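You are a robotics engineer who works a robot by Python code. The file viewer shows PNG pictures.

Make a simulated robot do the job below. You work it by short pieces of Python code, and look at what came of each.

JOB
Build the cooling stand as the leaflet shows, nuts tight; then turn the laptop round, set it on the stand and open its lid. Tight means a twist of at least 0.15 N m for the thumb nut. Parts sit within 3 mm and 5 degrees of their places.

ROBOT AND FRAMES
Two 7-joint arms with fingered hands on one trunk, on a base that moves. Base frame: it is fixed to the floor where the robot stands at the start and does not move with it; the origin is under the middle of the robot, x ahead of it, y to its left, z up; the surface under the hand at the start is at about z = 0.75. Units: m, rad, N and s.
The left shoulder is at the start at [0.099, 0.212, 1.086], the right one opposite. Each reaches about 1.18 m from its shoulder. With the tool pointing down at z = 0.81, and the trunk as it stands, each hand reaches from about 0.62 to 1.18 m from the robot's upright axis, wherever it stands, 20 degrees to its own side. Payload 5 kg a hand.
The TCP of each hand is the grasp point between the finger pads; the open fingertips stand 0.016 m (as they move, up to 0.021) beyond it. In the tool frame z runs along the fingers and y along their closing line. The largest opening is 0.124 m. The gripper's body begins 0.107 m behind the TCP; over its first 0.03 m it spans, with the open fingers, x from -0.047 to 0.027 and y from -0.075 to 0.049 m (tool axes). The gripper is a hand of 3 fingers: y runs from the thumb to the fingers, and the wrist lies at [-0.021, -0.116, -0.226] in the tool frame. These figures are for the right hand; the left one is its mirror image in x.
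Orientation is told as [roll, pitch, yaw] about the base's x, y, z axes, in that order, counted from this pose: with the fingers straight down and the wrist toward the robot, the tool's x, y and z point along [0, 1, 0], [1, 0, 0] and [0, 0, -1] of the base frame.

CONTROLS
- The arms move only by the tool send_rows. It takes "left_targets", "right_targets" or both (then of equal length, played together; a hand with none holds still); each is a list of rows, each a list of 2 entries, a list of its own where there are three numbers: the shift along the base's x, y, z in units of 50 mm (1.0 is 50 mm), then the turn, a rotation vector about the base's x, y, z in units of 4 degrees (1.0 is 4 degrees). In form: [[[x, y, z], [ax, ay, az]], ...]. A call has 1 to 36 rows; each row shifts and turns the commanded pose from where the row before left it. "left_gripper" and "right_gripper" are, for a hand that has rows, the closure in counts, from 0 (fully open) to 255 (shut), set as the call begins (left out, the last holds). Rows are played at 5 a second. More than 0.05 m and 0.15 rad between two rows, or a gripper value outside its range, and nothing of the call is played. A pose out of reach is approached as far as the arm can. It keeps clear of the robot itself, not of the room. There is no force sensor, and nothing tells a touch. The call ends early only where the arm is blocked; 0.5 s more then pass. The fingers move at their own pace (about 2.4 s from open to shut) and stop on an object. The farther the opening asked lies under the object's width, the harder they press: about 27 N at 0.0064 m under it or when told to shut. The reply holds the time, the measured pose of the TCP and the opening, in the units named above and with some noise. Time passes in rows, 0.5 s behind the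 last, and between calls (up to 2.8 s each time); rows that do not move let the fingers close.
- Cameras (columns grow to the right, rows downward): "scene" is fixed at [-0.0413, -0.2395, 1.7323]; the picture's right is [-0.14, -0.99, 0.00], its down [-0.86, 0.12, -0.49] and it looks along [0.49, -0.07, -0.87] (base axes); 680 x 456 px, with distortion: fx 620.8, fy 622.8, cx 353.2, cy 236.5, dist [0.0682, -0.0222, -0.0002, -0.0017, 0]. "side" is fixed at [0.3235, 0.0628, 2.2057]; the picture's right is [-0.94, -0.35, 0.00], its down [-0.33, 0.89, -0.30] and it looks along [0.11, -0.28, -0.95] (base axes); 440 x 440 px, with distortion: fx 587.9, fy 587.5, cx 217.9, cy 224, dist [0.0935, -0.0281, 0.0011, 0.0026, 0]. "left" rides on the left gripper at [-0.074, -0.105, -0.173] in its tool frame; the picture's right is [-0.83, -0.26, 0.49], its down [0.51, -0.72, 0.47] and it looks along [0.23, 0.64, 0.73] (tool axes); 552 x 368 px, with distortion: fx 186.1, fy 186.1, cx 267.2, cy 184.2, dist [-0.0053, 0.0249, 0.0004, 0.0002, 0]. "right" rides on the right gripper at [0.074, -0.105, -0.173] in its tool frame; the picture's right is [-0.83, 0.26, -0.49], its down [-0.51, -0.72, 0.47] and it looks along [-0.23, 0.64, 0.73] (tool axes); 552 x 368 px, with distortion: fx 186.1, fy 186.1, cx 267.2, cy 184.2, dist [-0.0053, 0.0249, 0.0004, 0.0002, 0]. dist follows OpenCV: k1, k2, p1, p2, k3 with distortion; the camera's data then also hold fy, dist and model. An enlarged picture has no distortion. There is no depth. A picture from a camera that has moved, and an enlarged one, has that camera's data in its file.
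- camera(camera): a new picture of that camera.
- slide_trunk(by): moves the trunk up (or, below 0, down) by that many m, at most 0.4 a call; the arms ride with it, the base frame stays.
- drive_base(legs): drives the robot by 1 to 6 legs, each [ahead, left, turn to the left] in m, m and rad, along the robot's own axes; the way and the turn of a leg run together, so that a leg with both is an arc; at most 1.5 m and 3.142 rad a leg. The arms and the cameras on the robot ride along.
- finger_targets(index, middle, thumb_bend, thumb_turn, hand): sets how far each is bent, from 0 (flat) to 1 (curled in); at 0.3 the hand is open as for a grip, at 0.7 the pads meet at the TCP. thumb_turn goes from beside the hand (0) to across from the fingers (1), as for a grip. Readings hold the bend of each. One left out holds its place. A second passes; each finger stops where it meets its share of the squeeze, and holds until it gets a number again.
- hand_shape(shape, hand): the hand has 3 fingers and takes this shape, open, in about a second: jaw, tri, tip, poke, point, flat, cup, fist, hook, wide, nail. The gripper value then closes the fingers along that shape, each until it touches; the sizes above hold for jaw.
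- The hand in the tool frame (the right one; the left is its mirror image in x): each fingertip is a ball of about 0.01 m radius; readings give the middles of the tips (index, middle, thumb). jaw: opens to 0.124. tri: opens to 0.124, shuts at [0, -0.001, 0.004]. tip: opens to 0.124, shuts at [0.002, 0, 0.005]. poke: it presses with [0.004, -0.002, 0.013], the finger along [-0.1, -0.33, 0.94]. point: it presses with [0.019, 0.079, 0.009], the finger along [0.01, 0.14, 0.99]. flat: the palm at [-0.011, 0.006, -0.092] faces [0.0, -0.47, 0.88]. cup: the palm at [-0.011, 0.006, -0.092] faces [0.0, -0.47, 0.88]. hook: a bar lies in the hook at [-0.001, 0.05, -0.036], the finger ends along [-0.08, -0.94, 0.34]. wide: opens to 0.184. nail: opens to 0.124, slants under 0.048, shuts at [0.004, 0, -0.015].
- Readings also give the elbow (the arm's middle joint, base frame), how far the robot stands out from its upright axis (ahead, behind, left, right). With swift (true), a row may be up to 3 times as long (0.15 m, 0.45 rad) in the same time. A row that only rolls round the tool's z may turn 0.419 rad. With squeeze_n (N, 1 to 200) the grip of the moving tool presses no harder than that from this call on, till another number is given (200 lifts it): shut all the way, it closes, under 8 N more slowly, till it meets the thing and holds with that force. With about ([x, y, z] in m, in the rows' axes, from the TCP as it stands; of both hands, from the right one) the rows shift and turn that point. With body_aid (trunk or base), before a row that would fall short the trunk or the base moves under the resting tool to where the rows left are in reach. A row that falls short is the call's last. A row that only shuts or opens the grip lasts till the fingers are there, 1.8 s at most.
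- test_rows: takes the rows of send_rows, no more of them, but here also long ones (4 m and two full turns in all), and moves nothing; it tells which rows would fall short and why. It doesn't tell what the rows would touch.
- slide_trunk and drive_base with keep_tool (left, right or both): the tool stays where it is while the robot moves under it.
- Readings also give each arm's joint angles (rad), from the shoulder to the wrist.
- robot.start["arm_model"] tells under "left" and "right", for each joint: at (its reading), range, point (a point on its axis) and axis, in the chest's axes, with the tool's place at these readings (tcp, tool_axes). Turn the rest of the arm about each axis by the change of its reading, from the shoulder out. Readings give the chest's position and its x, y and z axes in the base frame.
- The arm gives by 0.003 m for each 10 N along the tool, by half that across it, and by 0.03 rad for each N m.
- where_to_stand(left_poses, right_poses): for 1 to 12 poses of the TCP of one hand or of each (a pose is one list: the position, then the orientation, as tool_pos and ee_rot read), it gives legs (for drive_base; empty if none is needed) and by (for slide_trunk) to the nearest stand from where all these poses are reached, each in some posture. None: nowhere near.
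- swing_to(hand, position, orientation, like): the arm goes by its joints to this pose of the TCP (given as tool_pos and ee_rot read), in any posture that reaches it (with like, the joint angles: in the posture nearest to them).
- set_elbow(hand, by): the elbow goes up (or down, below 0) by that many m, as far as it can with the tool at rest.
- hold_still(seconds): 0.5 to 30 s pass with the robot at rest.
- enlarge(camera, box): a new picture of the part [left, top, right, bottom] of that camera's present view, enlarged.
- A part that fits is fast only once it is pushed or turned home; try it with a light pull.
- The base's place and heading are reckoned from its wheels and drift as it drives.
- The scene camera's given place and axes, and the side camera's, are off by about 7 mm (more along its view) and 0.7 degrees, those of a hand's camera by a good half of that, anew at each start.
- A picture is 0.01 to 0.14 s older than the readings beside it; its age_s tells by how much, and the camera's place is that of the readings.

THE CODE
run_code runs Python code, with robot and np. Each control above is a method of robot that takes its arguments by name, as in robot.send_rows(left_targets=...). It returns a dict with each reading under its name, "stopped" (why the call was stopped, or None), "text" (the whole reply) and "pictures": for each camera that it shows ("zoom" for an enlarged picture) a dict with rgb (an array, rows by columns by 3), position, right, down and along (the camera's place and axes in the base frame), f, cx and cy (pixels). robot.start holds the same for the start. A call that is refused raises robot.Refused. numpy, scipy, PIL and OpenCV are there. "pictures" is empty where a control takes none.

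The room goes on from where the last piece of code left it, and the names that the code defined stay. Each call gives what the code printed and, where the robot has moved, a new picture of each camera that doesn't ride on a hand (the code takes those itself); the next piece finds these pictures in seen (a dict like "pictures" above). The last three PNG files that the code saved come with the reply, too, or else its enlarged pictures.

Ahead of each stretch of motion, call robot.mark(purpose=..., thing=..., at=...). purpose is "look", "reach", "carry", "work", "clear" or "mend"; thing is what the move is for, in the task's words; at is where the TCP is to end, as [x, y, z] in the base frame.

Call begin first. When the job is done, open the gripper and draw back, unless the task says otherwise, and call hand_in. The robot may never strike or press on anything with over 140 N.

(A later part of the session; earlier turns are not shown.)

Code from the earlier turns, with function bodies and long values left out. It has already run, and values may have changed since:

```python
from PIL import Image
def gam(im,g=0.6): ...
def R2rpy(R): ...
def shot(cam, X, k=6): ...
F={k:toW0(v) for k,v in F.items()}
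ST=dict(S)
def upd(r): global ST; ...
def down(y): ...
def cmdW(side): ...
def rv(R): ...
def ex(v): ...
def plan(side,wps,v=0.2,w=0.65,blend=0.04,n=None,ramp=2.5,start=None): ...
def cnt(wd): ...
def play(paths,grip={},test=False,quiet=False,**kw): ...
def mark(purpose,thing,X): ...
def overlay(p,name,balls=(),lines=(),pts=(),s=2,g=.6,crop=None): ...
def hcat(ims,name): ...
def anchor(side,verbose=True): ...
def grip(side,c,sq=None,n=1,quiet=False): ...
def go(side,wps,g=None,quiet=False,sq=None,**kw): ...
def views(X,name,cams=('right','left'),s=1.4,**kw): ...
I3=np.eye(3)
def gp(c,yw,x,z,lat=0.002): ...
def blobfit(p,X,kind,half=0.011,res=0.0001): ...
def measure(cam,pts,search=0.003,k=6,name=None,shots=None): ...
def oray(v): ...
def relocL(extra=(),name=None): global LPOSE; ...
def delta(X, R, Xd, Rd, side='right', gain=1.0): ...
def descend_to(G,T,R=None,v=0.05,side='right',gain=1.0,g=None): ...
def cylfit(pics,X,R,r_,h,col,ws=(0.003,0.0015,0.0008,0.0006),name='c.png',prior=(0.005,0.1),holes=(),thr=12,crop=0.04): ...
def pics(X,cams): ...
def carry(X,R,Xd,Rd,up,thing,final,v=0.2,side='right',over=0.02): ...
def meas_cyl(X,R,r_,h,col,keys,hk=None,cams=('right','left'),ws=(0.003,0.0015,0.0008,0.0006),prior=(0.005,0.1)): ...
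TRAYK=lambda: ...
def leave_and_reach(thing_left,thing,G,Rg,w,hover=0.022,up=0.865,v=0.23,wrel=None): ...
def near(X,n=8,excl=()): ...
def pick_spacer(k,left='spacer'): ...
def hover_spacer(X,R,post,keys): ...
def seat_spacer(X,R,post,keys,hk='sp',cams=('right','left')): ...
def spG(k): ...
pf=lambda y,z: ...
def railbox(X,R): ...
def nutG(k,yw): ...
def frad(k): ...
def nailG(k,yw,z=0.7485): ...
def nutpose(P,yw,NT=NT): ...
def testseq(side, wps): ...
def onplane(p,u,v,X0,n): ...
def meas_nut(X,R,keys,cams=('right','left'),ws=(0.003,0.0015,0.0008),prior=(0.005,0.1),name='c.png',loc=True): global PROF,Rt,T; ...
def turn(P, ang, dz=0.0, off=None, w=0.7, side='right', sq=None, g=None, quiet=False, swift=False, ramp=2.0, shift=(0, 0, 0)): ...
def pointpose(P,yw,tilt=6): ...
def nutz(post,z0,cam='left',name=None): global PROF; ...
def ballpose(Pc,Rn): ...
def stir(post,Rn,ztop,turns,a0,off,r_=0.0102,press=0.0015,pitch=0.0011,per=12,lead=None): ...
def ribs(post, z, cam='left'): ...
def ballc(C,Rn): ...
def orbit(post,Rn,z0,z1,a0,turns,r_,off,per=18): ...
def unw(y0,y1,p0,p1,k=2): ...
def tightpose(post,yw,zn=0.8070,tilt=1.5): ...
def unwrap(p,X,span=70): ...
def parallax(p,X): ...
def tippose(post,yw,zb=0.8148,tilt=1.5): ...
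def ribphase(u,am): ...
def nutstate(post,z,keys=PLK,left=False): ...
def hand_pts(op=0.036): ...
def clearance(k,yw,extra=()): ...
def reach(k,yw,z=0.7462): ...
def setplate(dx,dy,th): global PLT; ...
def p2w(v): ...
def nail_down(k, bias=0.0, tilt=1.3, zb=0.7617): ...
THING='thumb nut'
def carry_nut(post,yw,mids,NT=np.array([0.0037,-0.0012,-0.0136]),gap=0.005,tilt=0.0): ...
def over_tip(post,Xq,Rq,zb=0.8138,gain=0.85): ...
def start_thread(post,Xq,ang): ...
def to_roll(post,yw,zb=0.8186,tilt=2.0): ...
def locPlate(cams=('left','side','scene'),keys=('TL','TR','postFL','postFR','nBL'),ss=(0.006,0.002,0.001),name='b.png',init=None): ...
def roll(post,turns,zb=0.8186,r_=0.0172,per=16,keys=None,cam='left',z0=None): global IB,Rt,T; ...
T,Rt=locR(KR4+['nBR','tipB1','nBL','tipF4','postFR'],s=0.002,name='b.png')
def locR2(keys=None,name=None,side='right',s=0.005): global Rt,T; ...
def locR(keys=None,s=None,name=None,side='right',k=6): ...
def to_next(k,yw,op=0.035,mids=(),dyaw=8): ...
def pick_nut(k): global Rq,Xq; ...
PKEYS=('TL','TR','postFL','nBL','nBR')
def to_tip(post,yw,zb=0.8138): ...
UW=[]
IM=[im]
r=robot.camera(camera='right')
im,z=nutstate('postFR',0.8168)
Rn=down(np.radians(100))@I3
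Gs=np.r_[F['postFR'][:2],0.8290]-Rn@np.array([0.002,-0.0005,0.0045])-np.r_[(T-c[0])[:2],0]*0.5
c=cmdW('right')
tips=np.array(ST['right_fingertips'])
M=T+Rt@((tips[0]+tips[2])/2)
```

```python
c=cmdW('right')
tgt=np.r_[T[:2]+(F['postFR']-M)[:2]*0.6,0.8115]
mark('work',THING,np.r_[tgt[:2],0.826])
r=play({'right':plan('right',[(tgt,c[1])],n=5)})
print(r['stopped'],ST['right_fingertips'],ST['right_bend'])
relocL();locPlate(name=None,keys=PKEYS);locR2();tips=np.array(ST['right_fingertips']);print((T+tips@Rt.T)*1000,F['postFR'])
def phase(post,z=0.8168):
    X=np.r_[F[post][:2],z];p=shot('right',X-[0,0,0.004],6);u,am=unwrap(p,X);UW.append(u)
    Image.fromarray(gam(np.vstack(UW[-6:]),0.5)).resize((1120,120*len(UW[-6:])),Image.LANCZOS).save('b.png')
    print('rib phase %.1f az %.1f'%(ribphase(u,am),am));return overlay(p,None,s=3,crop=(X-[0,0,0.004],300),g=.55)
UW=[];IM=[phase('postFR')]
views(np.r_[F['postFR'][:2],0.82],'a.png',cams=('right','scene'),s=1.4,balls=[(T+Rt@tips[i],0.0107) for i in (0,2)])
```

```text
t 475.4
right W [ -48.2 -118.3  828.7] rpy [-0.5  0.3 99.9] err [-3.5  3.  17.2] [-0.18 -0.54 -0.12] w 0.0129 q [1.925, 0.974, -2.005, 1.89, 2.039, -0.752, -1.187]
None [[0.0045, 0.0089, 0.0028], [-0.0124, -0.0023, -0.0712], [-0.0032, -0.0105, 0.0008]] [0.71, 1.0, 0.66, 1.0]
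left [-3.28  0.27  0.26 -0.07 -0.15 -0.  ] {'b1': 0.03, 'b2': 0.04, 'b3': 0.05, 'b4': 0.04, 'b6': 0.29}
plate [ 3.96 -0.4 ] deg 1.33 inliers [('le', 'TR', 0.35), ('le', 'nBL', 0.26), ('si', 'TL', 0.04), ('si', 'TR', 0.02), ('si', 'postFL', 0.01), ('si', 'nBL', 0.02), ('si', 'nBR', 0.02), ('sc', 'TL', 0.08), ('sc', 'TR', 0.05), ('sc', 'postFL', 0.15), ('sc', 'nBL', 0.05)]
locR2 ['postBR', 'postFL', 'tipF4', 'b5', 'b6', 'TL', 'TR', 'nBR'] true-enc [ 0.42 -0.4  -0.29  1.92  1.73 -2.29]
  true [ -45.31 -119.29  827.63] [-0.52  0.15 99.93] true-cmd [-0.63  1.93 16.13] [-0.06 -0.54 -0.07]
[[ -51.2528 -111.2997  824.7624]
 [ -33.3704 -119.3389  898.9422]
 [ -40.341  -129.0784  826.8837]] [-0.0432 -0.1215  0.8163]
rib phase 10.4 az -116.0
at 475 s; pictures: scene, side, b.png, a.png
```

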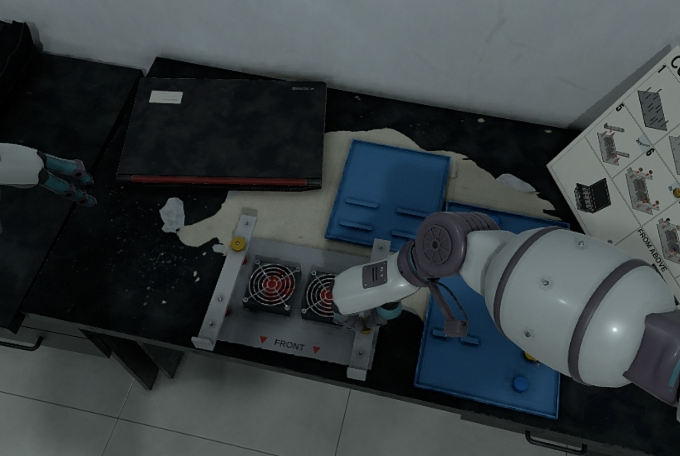

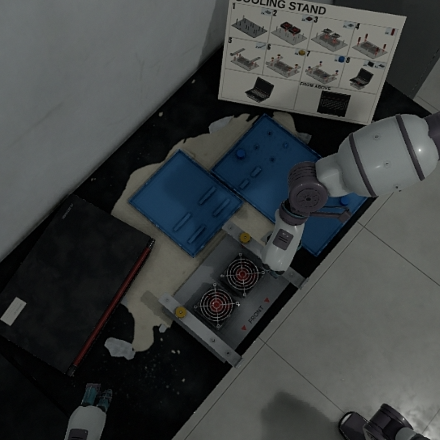

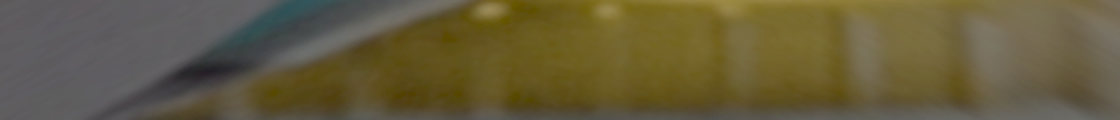

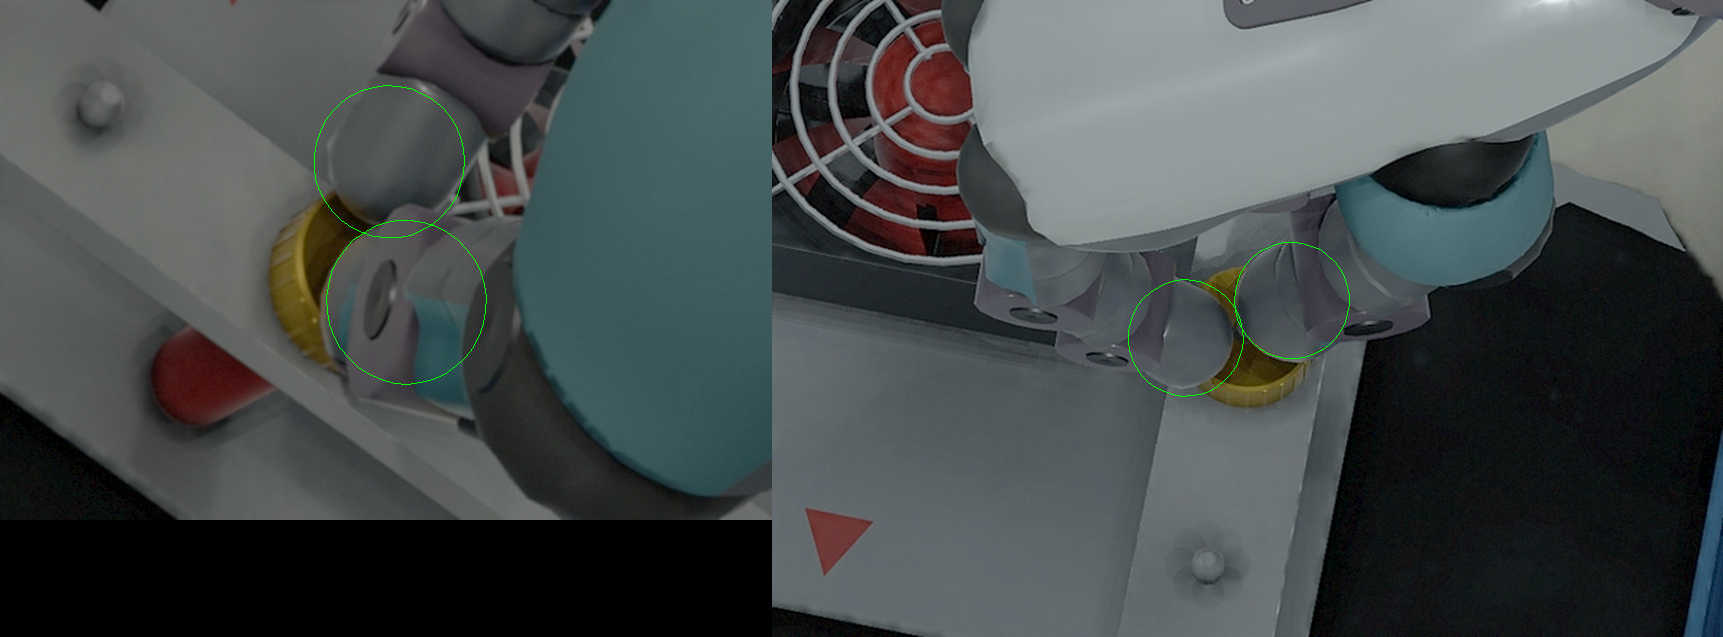

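```python
c=cmdW('right');off=(T-c[0])*[1,1,0]
lag0=np.degrees(rv(Rt@c[1].T))
r=turn(F['postFR'],-60,w=0.74,ramp=1.2,off=off)
print(r['stopped'],ST['right_fingertips'],ST['right_bend'])
relocL();locPlate(name=None,keys=PKEYS);locR2();tips=np.array(ST['right_fingertips']);print((T+tips@Rt.T)*1000,F['postFR'])
IM.append(phase('postFR'))
views(np.r_[F['postFR'][:2],0.82],'a.png',cams=('right','scene'),s=1.4,balls=[(T+Rt@tips[i],0.0107) for i in (0,2)])
```

```text
t 477.4
right W [ -44.4 -113.7  828. ] rpy [-0.4  0.2 40.8] err [-2.7  6.8 16.5] [-0.39 -0.12  0.75] w 0.0125 q [1.784, 1.091, -1.915, 2.166, 0.75, -0.663, 0.723]
None [[0.005, 0.0063, 0.0019], [-0.0124, -0.0023, -0.0712], [-0.0129, -0.0123, 0.0003]] [0.71, 1.0, 0.65, 1.0]
left [ 0.13  1.22  0.86 -0.12 -1.19 -0.02] {'b1': 0.04, 'b2': 0.03, 'b3': 0.0, 'b4': 0.05, 'b6': 0.12}
plate [ 3.89 -0.42] deg 1.34 inliers [('le', 'TR', 0.16), ('le', 'postFL', 0.38), ('le', 'nBL', 0.24), ('si', 'TL', 0.08), ('si', 'TR', 0.03), ('si', 'postFL', 0.06), ('si', 'nBL', 0.05), ('si', 'nBR', 0.05), ('sc', 'TL', 0.02), ('sc', 'TR', 0.04), ('sc', 'postFL', 0.11), ('sc', 'nBL', 0.05), ('sc', 'nBR', 0.12)]
locR2 ['c1', 'postBL', 'postFL', 'postFR', 'tipB1', 'tipB2', 'tipB3', 'tipF1', 'tipF2', 'tipF3', 'tipF4', 'b4', 'b5', 'b6', 'TL', 'TR', 'nBL', 'nFR'] true-enc [ 0.81 -0.81 -0.32 -0.06  1.57 -0.9 ]
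  true [ -44.14 -113.64  826.28] [-0.42  0.11 40.76] true-cmd [-2.41  6.85 14.78] [-0.39 -0.19  0.76]
[[ -42.6257 -105.7576  824.3307]
 [ -38.0226 -124.0545  897.5725]
 [ -45.0347 -131.4481  826.0976]] [-0.0433 -0.1215  0.8163]
rib phase 13.5 az -177.2
at 477 s; pictures: scene, side, b.png, a.png
```

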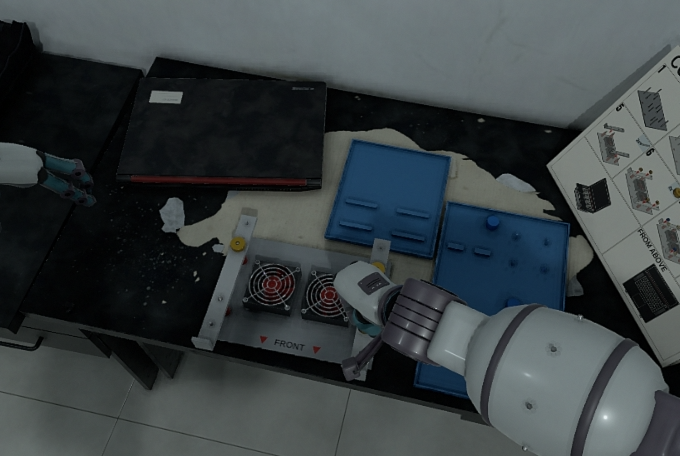

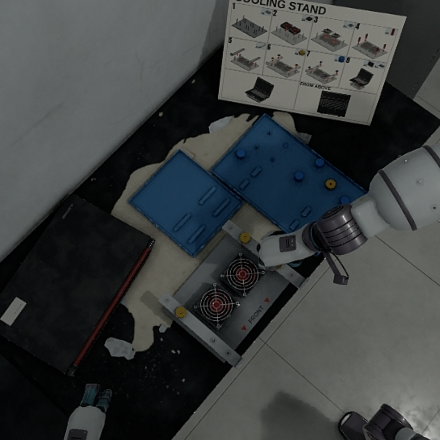

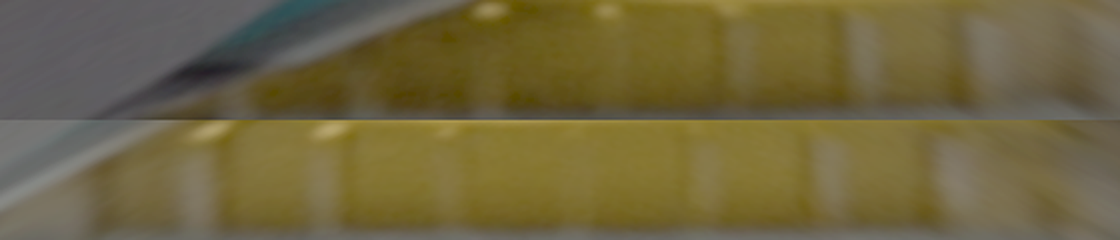

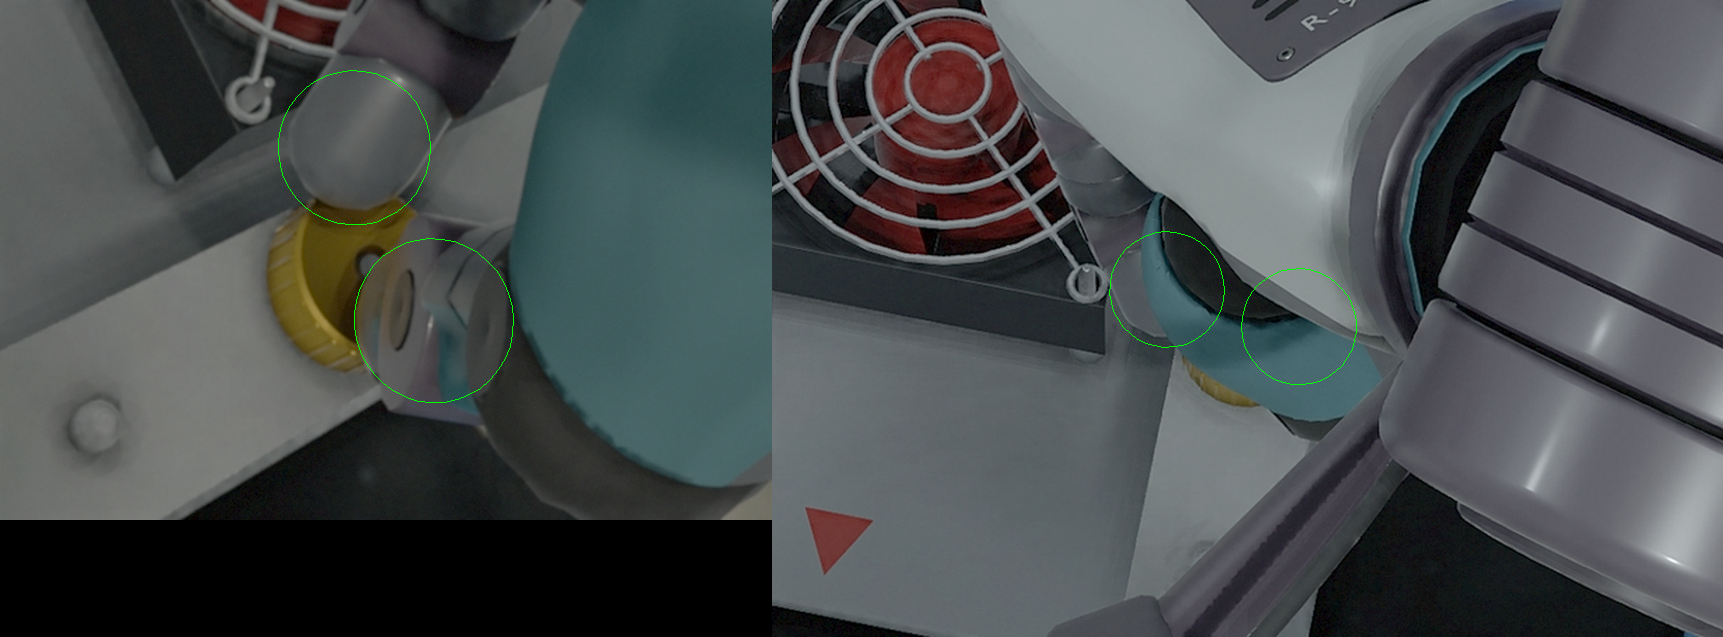

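```python
Ta,Ra=T.copy(),Rt.copy();qa=ST['right_joint angles']
c=cmdW('right')
mark('clear',THING,np.r_[c[0][:2],0.838])
lat=np.r_[(T-c[0])[:2],0]*0.3
play({'right':[(np.r_[c[0][:2],z_]+lat,c[1]) for z_ in (0.822,0.830,0.836,0.838)]},grip={'right':cnt(0.012)})
print(ST['right_fingertips'],ST['right_bend'])
relocL();locPlate(name=None,keys=PKEYS)
im,z=nutstate('postFR',0.8168)
print('spring-back deg',np.degrees(rv(Rt@Ra.T)).round(3),'mm',((T-Ta)*1000).round(2),qa,ST['right_joint angles'])
tips=np.array(ST['right_fingertips'])
views(np.r_[F['postFR'][:2],0.824],'a.png',cams=('right','left'),s=1.5,balls=[(T+Rt@tips[i],0.0107) for i in (0,2)])
```

```text
t 479.3
right W [ -43.7 -119.1  838.9] rpy [-0.3  0.3 40.1] err [-1.3 -0.7  0.9] [-0.42  0.09  0.07] w 0.0126 q [1.812, 1.103, -1.92, 2.182, 0.775, -0.679, 0.723]
[[0.0022, 0.0166, 0.0055], [-0.0135, -0.0035, -0.0568], [-0.0008, -0.0168, 0.0042]] [0.64, 0.93, 0.66, 1.0]
left [ 2.01 -1.22 -0.97  0.01  0.13  0.02] {'b1': 0.01, 'b2': 0.01, 'b3': 0.1, 'b4': 0.13, 'b6': 0.02}
plate [ 3.93 -0.49] deg 1.36 inliers [('le', 'TR', 0.38), ('le', 'postFL', 0.29), ('le', 'nBL', 0.29), ('si', 'TL', 0.13), ('si', 'TR', 0.09), ('si', 'postFL', 0.11), ('si', 'nBL', 0.05), ('si', 'nBR', 0.01), ('sc', 'TL', 0.06), ('sc', 'TR', 0.06), ('sc', 'postFL', 0.05), ('sc', 'nBL', 0.07)]
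locR2 ['c1', 'c2', 'postBL', 'tipB1', 'tipF1', 'tipF2', 'tipF3', 'tipF4', 'b4', 'b5', 'b6', 'TL', 'TR', 'nBL', 'nFR'] true-enc [ 1.8  -0.1  -0.45 -0.01 -0.12  0.07]
  true [ -42.19 -119.45  837.33] [-0.29  0.4  40.01] true-cmd [ 0.26 -1.01 -0.67] [-0.48  0.12  0.02]
  balls [[-30.9, -107.1, 831.7], [-54.5, -130.9, 833.3]] tool [[2.2, 16.6, 5.5], [-0.8, -16.8, 4.2]] w 0.0126
  right: hole 816.91 tip 817.19 above tip -0.28
  view azimuth -175.5
  rib phase 13.9
spring-back deg [-0.087  0.307 -0.742] mm [ 1.95 -5.8  11.05] [1.784, 1.091, -1.915, 2.166, 0.75, -0.663, 0.723] [1.812, 1.103, -1.92, 2.182, 0.775, -0.679, 0.723]
at 479 s; pictures: scene, side, b.png, a.png
```

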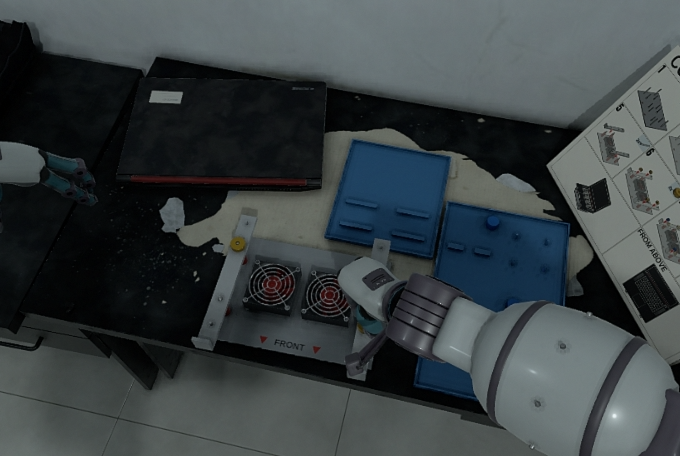

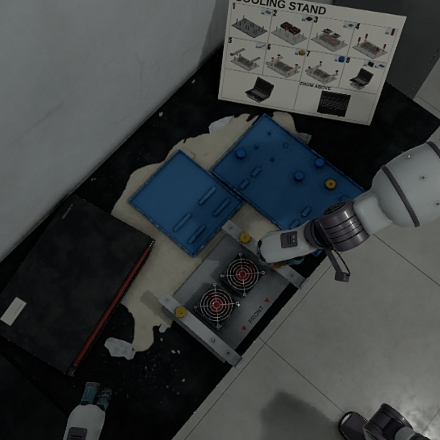

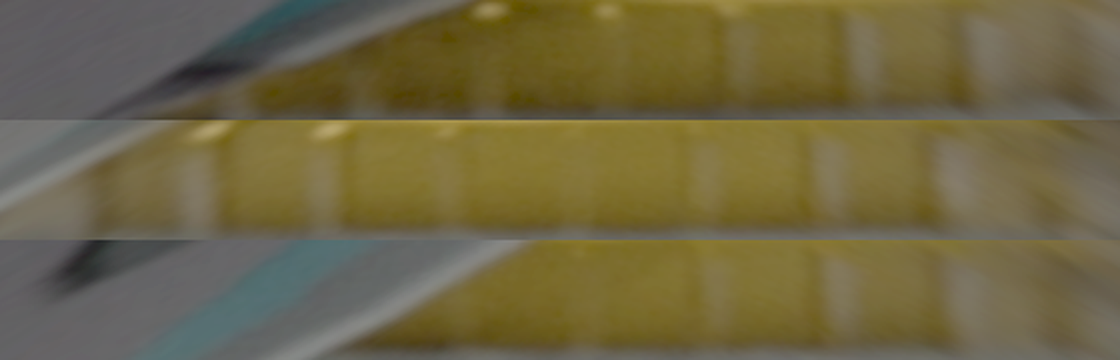

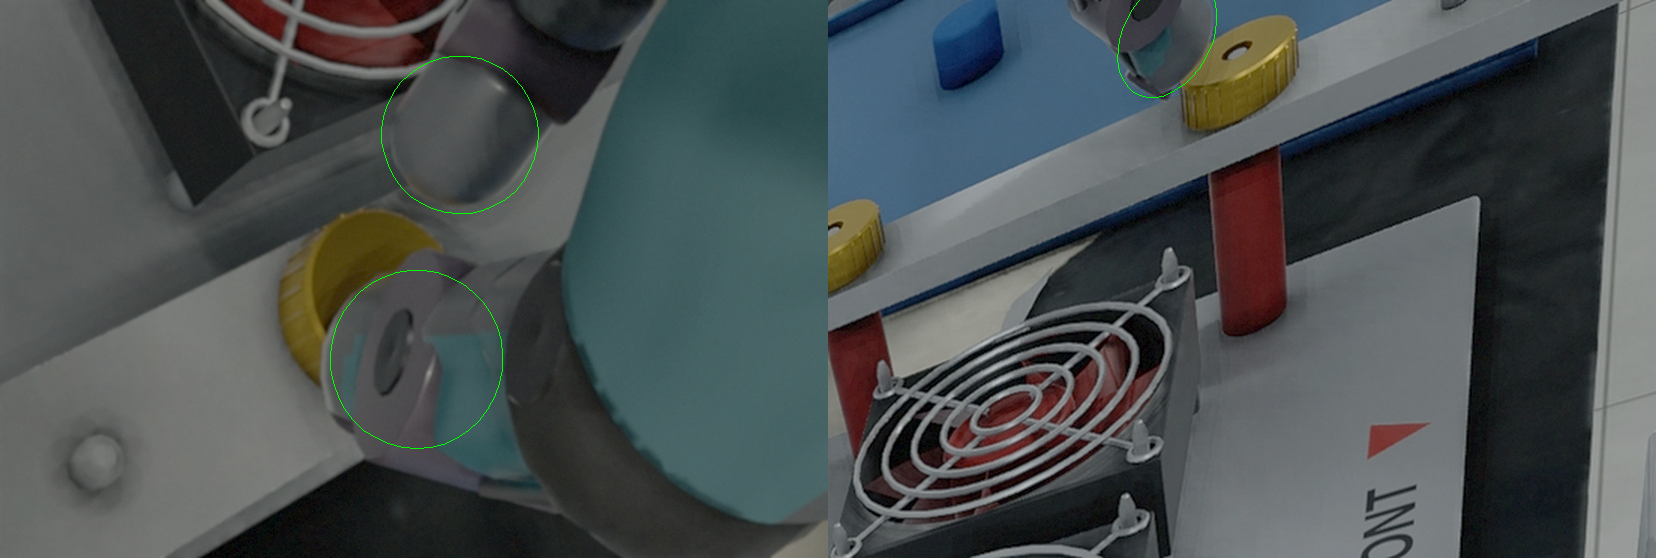

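```python
anchor('right')
r=upd(robot.hand_shape(shape='tri',hand='right'))
Rn=down(np.radians(75));G=np.r_[F['postFR'][:2],0.8385]-Rn@np.array([0,-0.001,0])
mark('reach',THING,G-[0,0,0.008])
p=plan('right',[(G,Rn)],n=6)
play({'right':p+[p[-1]]*6},grip={'right':cnt(0.0005)},squeeze_n=8)
print(ST['right_fingertips'],ST['right_bend'])
r=upd(robot.hold_still(seconds=0.5)) if ST['right_grip_width']>0.004 else None
print(ST['right_fingertips'],ST['right_bend'],ST['right_grip_width'])
locR2();tips=np.array(ST['right_fingertips']);print((T+tips@Rt.T)*1000,F['postFR'])
views(np.r_[F['postFR'][:2],0.826],'a.png',cams=('right','scene'),s=1.4,balls=[(T+Rt@tips[i],0.0107) for i in (0,1,2)])
```

```text
anchor right [ -42.19 -119.45  837.33] [-0.29  0.4  40.01] shift [ 0.26 -1.01 -0.67] [-0.48  0.12  0.02]
t 483.9
right W [ -46.3 -119.4  839.6] rpy [-0.1 -0.2 75. ] err [-3.4  1.3  1.1] [ 0.21 -0.11  0.02] w 0.0579 q [1.995, 1.045, -2.098, 2.023, 1.7, -0.508, -0.539]
[[0.0116, 0.0636, 0.0062], [-0.0128, 0.0153, 0.0047], [0.0001, -0.0334, 0.0041]] [0.33, 0.66, 0.52, 1.0]
[[0.0116, 0.0636, 0.0062], [-0.0124, 0.0069, 0.005], [-0.0005, -0.0291, 0.004]] [0.33, 0.7, 0.55, 1.0] 0.0485
locR2 ['postBL', 'postFL', 'tipB1', 'tipB4', 'tipF1', 'tipF2', 'tipF3', 'tipF4', 'b5', 'b6', 'TL', 'TR', 'nBL'] true-enc [ 0.95  0.02 -0.02  0.05 -0.68 -1.52]
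  true [ -43.8  -119.98  838.68] [-0.   -0.34 75.  ] true-cmd [-0.89  0.66  0.18] [ 0.33 -0.09 -0.  ]
[[ -38.5313  -55.5078  832.8551]
 [ -30.029  -116.4938  833.7194]
 [ -50.8442 -148.1912  834.5045]] [-0.0432 -0.1216  0.8163]
at 488 s; pictures: scene, side, a.png
```

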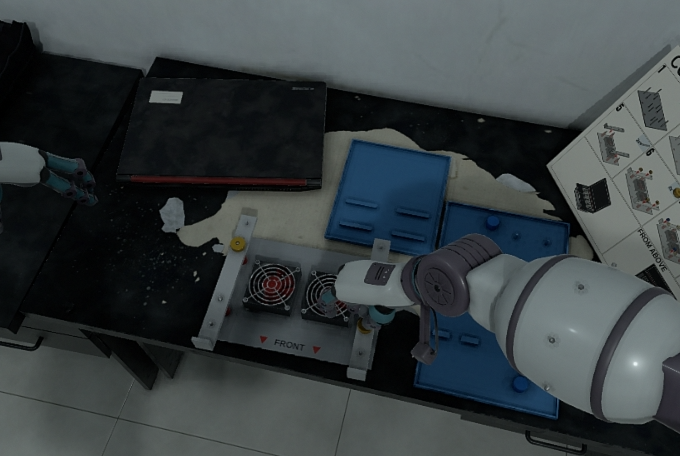

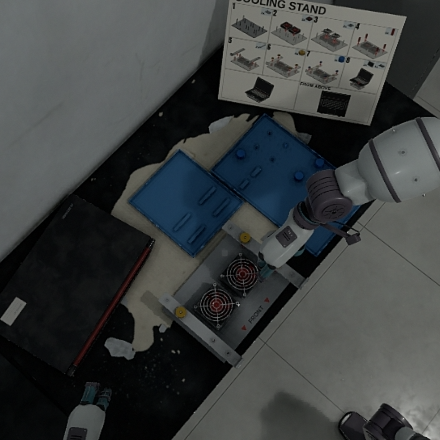

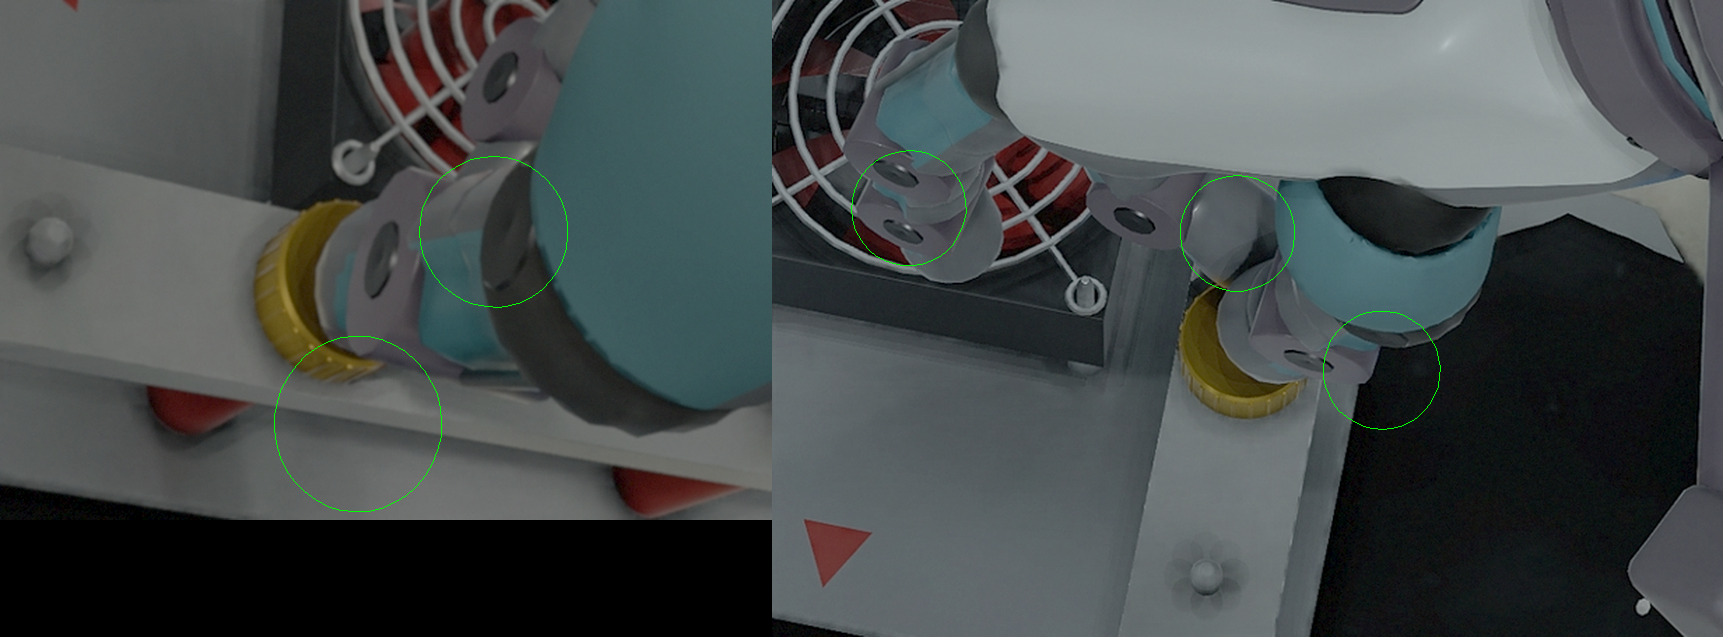

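```python
r=grip('right',cnt(0.0005),sq=20,n=3)
locR2();tips=np.array(ST['right_fingertips']);print((T+tips@Rt.T)*1000,F['postFR'])
views(np.r_[F['postFR'][:2],0.826],'a.png',cams=('right','scene'),s=1.4,balls=[(T+Rt@tips[i],0.0107) for i in (0,1,2)])
```

```text
t 490.3
right W [ -46.3 -119.4  839.5] rpy [-0.1 -0.2 75. ] err [-3.4  1.3  1. ] [ 0.21 -0.11  0.02] w 0.0 q [1.995, 1.045, -2.098, 2.023, 1.7, -0.508, -0.541]
[[0.0118, 0.0151, 0.0058], [-0.0112, 0.0056, 0.0046], [-0.0001, -0.0077, 0.0035]] [0.66, 0.71, 0.7, 1.0]
locR2 ['postBL', 'postBR', 'postFL', 'tipF1', 'tipF2', 'tipF3', 'b5', 'b6', 'TL', 'TR', 'nBL', 'nBR'] true-enc [ 0.98  0.05 -0.26  0.53 -0.13 -1.55]
  true [ -43.78 -119.94  838.44] [ 0.04 -0.36 75.  ] true-cmd [-0.86  0.69 -0.06] [ 0.36 -0.06 -0.  ]
[[ -51.2598 -102.2651  832.744 ]
 [ -31.5048 -117.4031  833.8701]
 [ -45.6708 -127.3825  834.893 ]] [-0.0432 -0.1216  0.8163]
at 490 s; pictures: scene, side, a.png
```

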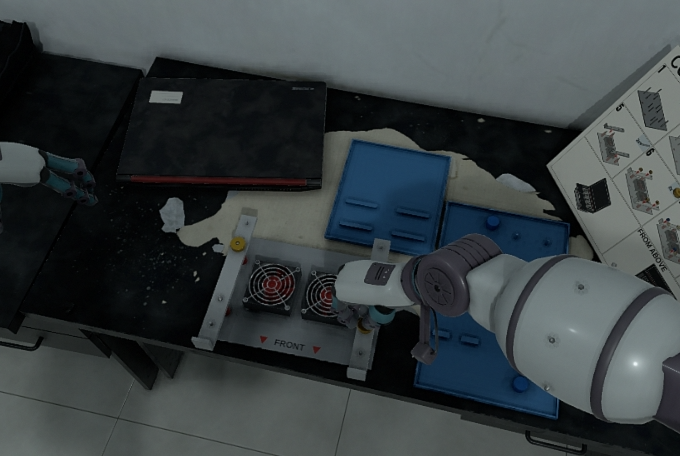

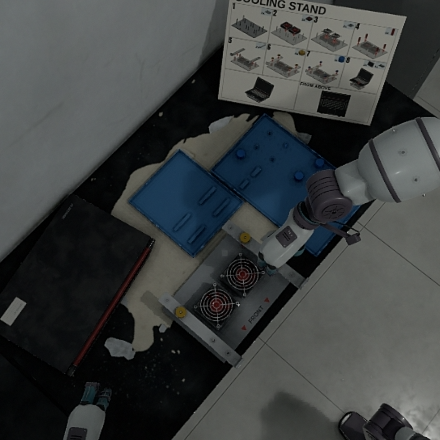

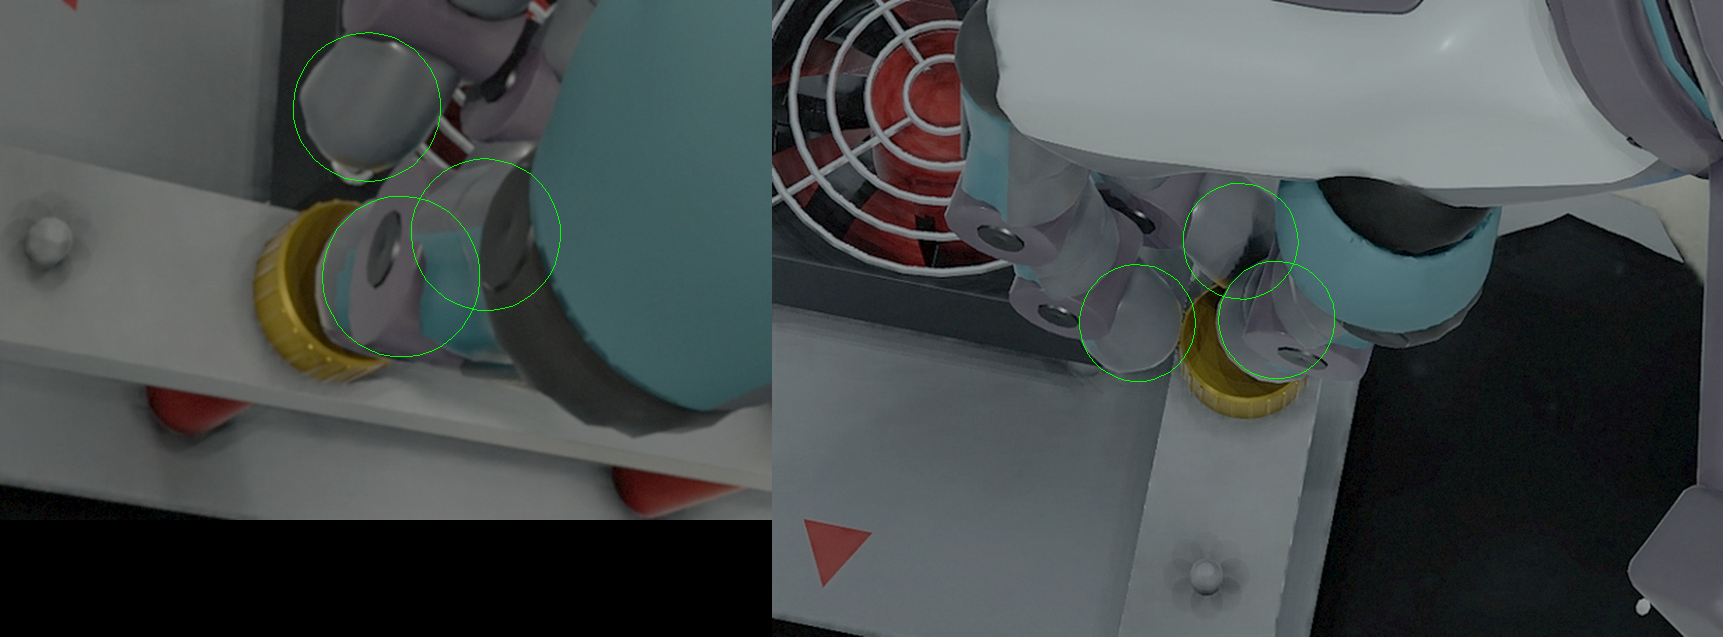

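```python
r=upd(robot.finger_targets(index=0.71,middle=0.705,thumb_bend=0.695,hand='right'))
print(ST['right_fingertips'],ST['right_bend'],ST['right_grip_width'])
def circum(t):
    A=2*(t[1:,:2]-t[0,:2]);b=(t[1:,:2]**2).sum(1)-(t[0,:2]**2).sum();c=np.linalg.solve(A,b);return np.r_[c,t[:,2].mean()],np.linalg.norm(t[0,:2]-c)
locR2();tips=np.array(ST['right_fingertips']);print((T+tips@Rt.T)*1000,F['postFR'],circum(tips))
views(np.r_[F['postFR'][:2],0.826],'a.png',cams=('right','scene'),s=1.4,balls=[(T+Rt@tips[i],0.0087) for i in (0,1,2)])
```

```text
[[0.0084, 0.0075, 0.0037], [-0.015, 0.01, 0.0049], [-0.0006, -0.013, 0.0042]] [0.71, 0.7, 0.7, 1.0] 0.0059
locR2 ['postBL', 'postFL', 'tipB2', 'tipF1', 'tipF2', 'tipF3', 'tipF4', 'b5', 'b6', 'TL', 'TR', 'nBL', 'nBR'] true-enc [ 0.92  0.01 -0.24  0.66 -0.41 -1.62]
  true [ -43.83 -120.01  838.46] [ 0.02 -0.37 74.99] true-cmd [-0.92  0.63 -0.04] [ 0.36 -0.08 -0.01]
[[ -49.9983 -110.5631  834.8064]
 [ -26.7478 -114.2016  833.6141]
 [ -46.6144 -132.691   834.1714]] [-0.0432 -0.1216  0.8163] (array([-0.0042,  0.0008,  0.0043]), np.float64(0.014234623345505402))
at 491 s; pictures: scene, side, a.png
```

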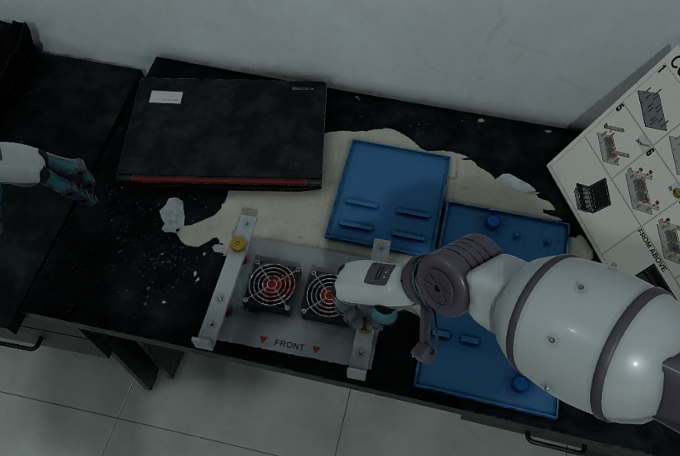

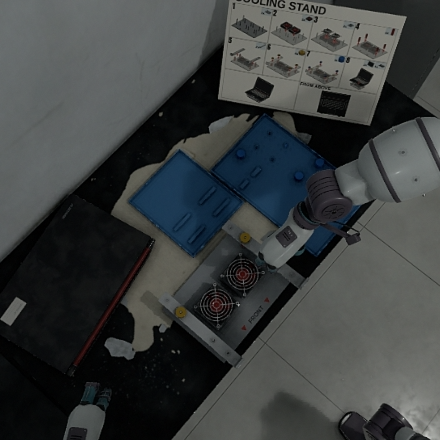

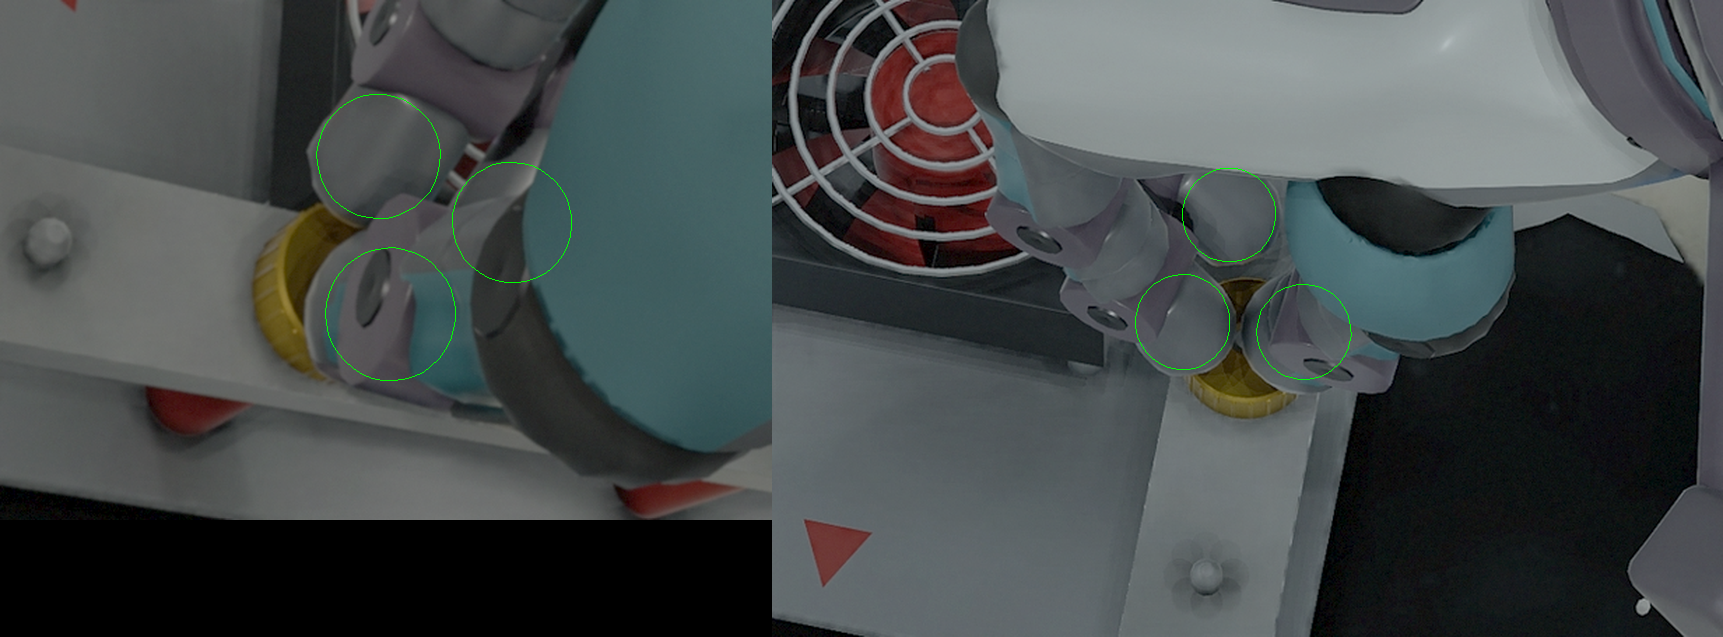

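```python
r=upd(robot.finger_targets(index=0.72,middle=0.73,thumb_bend=0.715,hand='right'))
tips=np.array(ST['right_fingertips']);TC,rr=circum(tips);print(tips,ST['right_bend'],TC,rr)
anchor('right')
c=cmdW('right');Rn=c[1]
G=np.r_[F['postFR'][:2],0.8168+0.0095]-Rn@TC
mark('work',THING,G)
go('right',[(G+[0,0,0.003],Rn,0.001),(G-[0,0,0.002],Rn)],v=0.03,quiet=True)
locR2();tips=np.array(ST['right_fingertips']);print((T+tips@Rt.T)*1000,(T+Rt@circum(tips)[0])*1000,F['postFR'])
views(np.r_[F['postFR'][:2],0.82],'a.png',cams=('right','scene'),s=1.4,balls=[(T+Rt@tips[i],0.0087) for i in (0,1,2)])
```

```text
[[ 0.0085  0.0056  0.0023]
 [-0.0151  0.002  -0.0007]
 [-0.0003 -0.0104  0.0029]] [0.72, 0.73, 0.7, 1.0] [-0.0029  0.0015  0.0015] 0.012166007544254976
Traceback (most recent call last):
  File "code182", line 4, in <module>
    anchor('right')
    ~~~~~~^^^^^^^^^
  File "code29", line 5, in anchor
    T,R=toolTrue(side);c=cmdW(side)
        ~~~~~~~~^^^^^^
  File "code28", line 4, in toolTrue
    o,Rc=campose(side,HP[side]);dt,dr=HC[side];a,b=MOUNT[side]
                      ~~^^^^^^
KeyError: 'right'
at 492 s; pictures: scene, side
```

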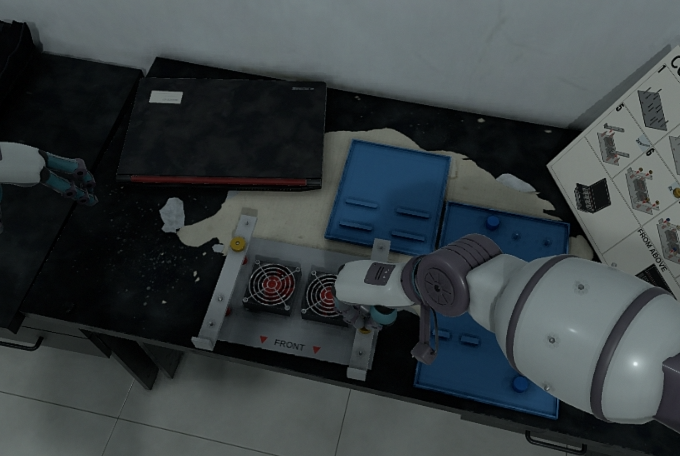

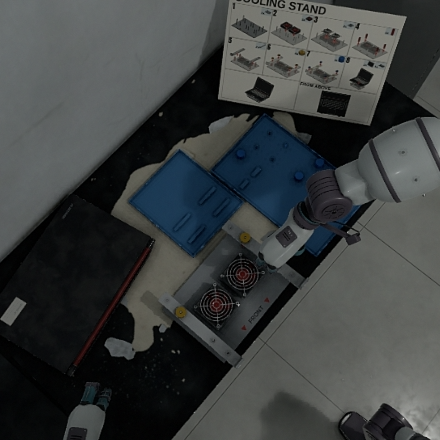

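```python
def tripod_pose(post,yw,zb,frac=0.85):
    tips=np.array(ST['right_fingertips']);n=np.cross(tips[1]-tips[0],tips[2]-tips[0]);n/=np.linalg.norm(n);n*=np.sign(n[2])
    ax=np.cross(n,[0,0,1]);Rc=ex(ax/np.linalg.norm(ax)*np.arcsin(np.linalg.norm(ax))*frac)
    Rn=down(np.radians(yw))@Rc;t=tips@Rn.T;cc,rr=circum(t)
    return np.r_[F[post][:2],zb]-cc,Rn
locR2();anchor('right')
G,Rn=tripod_pose('postFR',75,0.8168+0.0095);print(G,np.degrees(R2rpy(Rn)))
mark('work',THING,G)
go('right',[(G+[0,0,0.004],Rn,0.001),(G-[0,0,0.002],Rn)],v=0.03,w=0.3,quiet=True)
locR2();tips=np.array(ST['right_fingertips']);print((T+tips@Rt.T)*1000,circum(T+tips@Rt.T),F['postFR'])
views(np.r_[F['postFR'][:2],0.82],'a.png',cams=('right','scene'),s=1.4,balls=[(T+Rt@tips[i],0.0087) for i in (0,1,2)])
```

```text
locR2 ['postBL', 'postFL', 'postFR', 'tipF1', 'tipF2', 'tipF3', 'b5', 'b6', 'TL', 'TR', 'nBL', 'nBR'] true-enc [ 0.98 -0.   -0.22  0.6  -0.24 -1.46]
  true [ -43.77 -120.01  838.48] [ 0.03 -0.36 75.  ] true-cmd [-0.86  0.63 -0.02] [ 0.36 -0.07  0.  ]
anchor right [ -43.77 -120.01  838.48] [ 0.03 -0.36 75.  ] shift [-0.86  0.63 -0.02] [ 0.36 -0.07  0.  ]
[-0.0462 -0.1221  0.828 ] [ 7.0044  5.6315 75.3449]
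locR2 ['postBL', 'postBR', 'postFL', 'tipB1', 'tipB4', 'tipF1', 'tipF2', 'tipF3', 'b5', 'b6', 'TL', 'TR', 'nBL', 'nBR'] true-enc [ 1.38 -0.64  0.35  3.77  0.38 -0.19]
  true [ -46.09 -121.65  829.56] [ 7.16  5.71 75.32] true-cmd [0.14 0.48 3.59] [-0.03  0.17 -0.04]
[[ -53.4037 -115.5574  828.7278]
 [ -31.0359 -123.6563  828.1819]
 [ -48.591  -133.2941  826.1268]] (array([-0.0432, -0.1223,  0.8277]), np.float64(0.012236838892688574)) [-0.0432 -0.1216  0.8163]
at 494 s; pictures: scene, side, a.png
```

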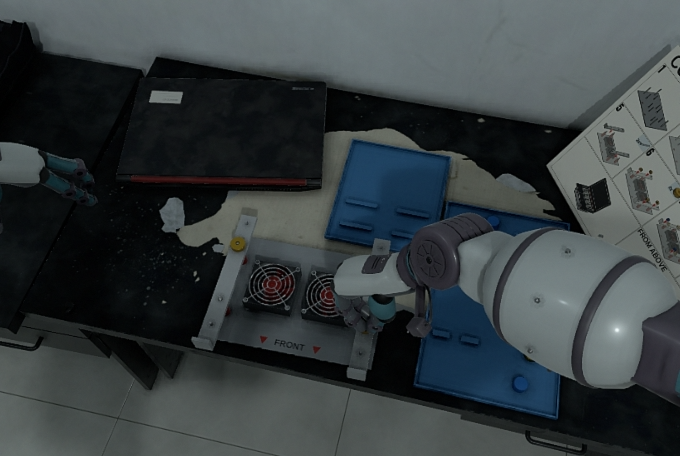

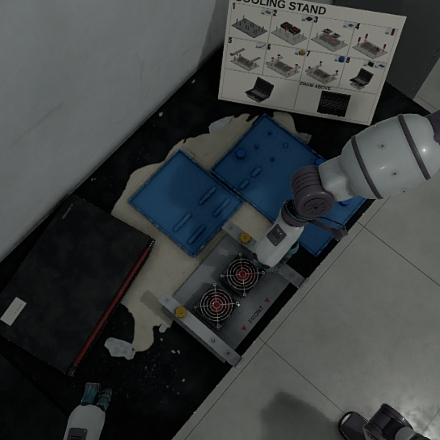

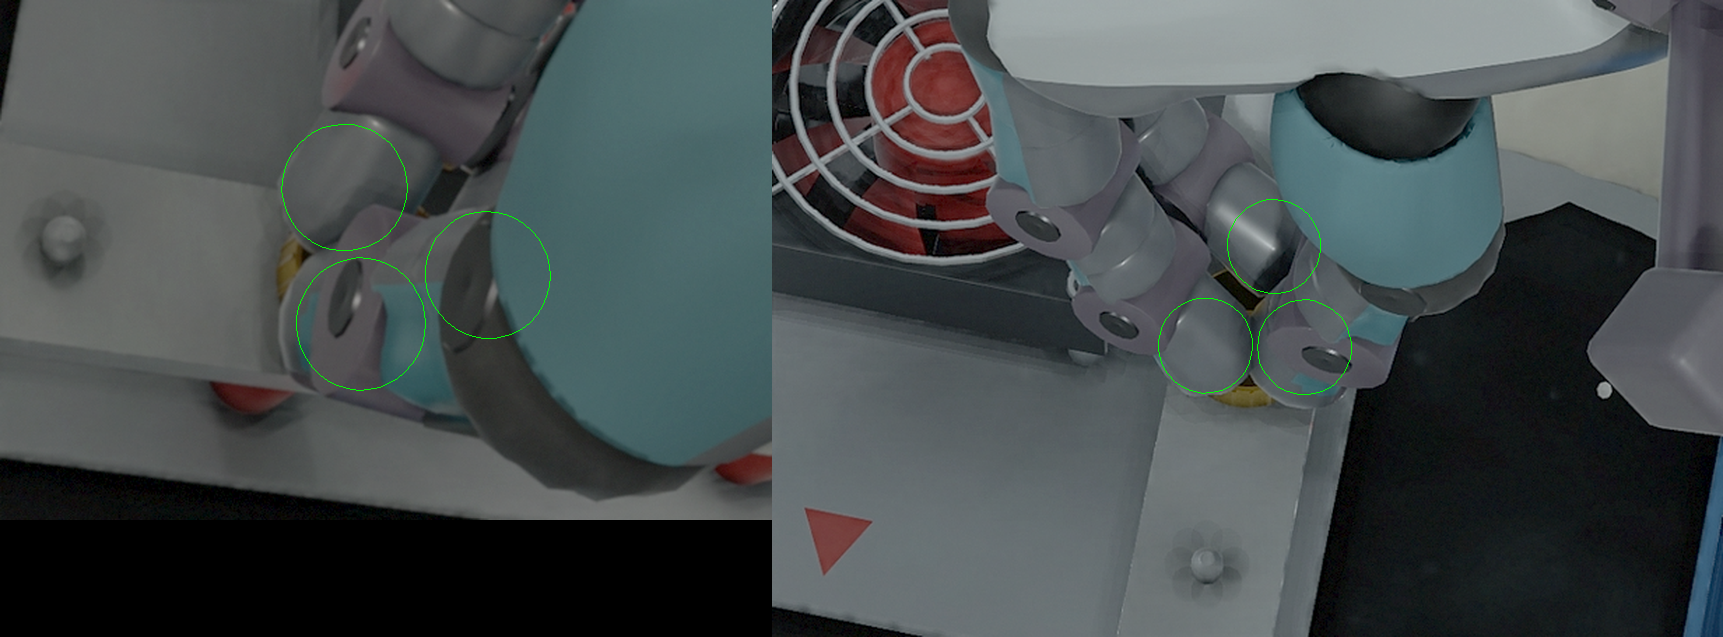

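```python
c=cmdW('right')
r=play({'right':plan('right',[(c[0]+[0,-0.0005,-0.014],c[1])],n=4)})
print(r['stopped'],ST['right_fingertips'],ST['right_bend'])
locR2();tips=np.array(ST['right_fingertips']);print((T+tips@Rt.T)*1000,circum(T+tips@Rt.T),F['postFR'])
views(np.r_[F['postFR'][:2],0.82],'a.png',cams=('right','scene'),s=1.4,balls=[(T+Rt@tips[i],0.0087) for i in (0,1,2)])
```

```text
t 495.0
right W [ -46.8 -119.3  829.2] rpy [ 7.1  5.6 75.4] err [-0.6  3.3 17.2] [0.04 0.09 0.05] w 0.0003 q [1.988, 0.967, -2.091, 1.934, 1.822, -0.639, -0.552]
None [[0.0077, 0.001, 0.0006], [-0.0151, 0.002, -0.0007], [-0.0011, -0.0115, 0.0045]] [0.73, 0.73, 0.7, 1.0]
locR2 ['postBL', 'postBR', 'postFL', 'tipB1', 'tipF1', 'tipF2', 'tipF3', 'b5', 'b6', 'TL', 'TR', 'nBL', 'nBR'] true-enc [ 0.3  -1.08  0.51  0.45 -0.98 -1.79]
  true [ -45.43 -119.11  828.44] [ 7.03  5.6  75.31] true-cmd [ 0.8   3.52 16.47] [ 0.04  0.02 -0.04]
[[ -52.6294 -116.1601  828.6866]
 [ -30.3714 -121.1182  827.0959]
 [ -47.9202 -130.7548  824.9826]] (array([-0.042 , -0.1208,  0.8269]), np.float64(0.011610821919990995)) [-0.0432 -0.1216  0.8163]
at 495 s; pictures: scene, side, a.png
```

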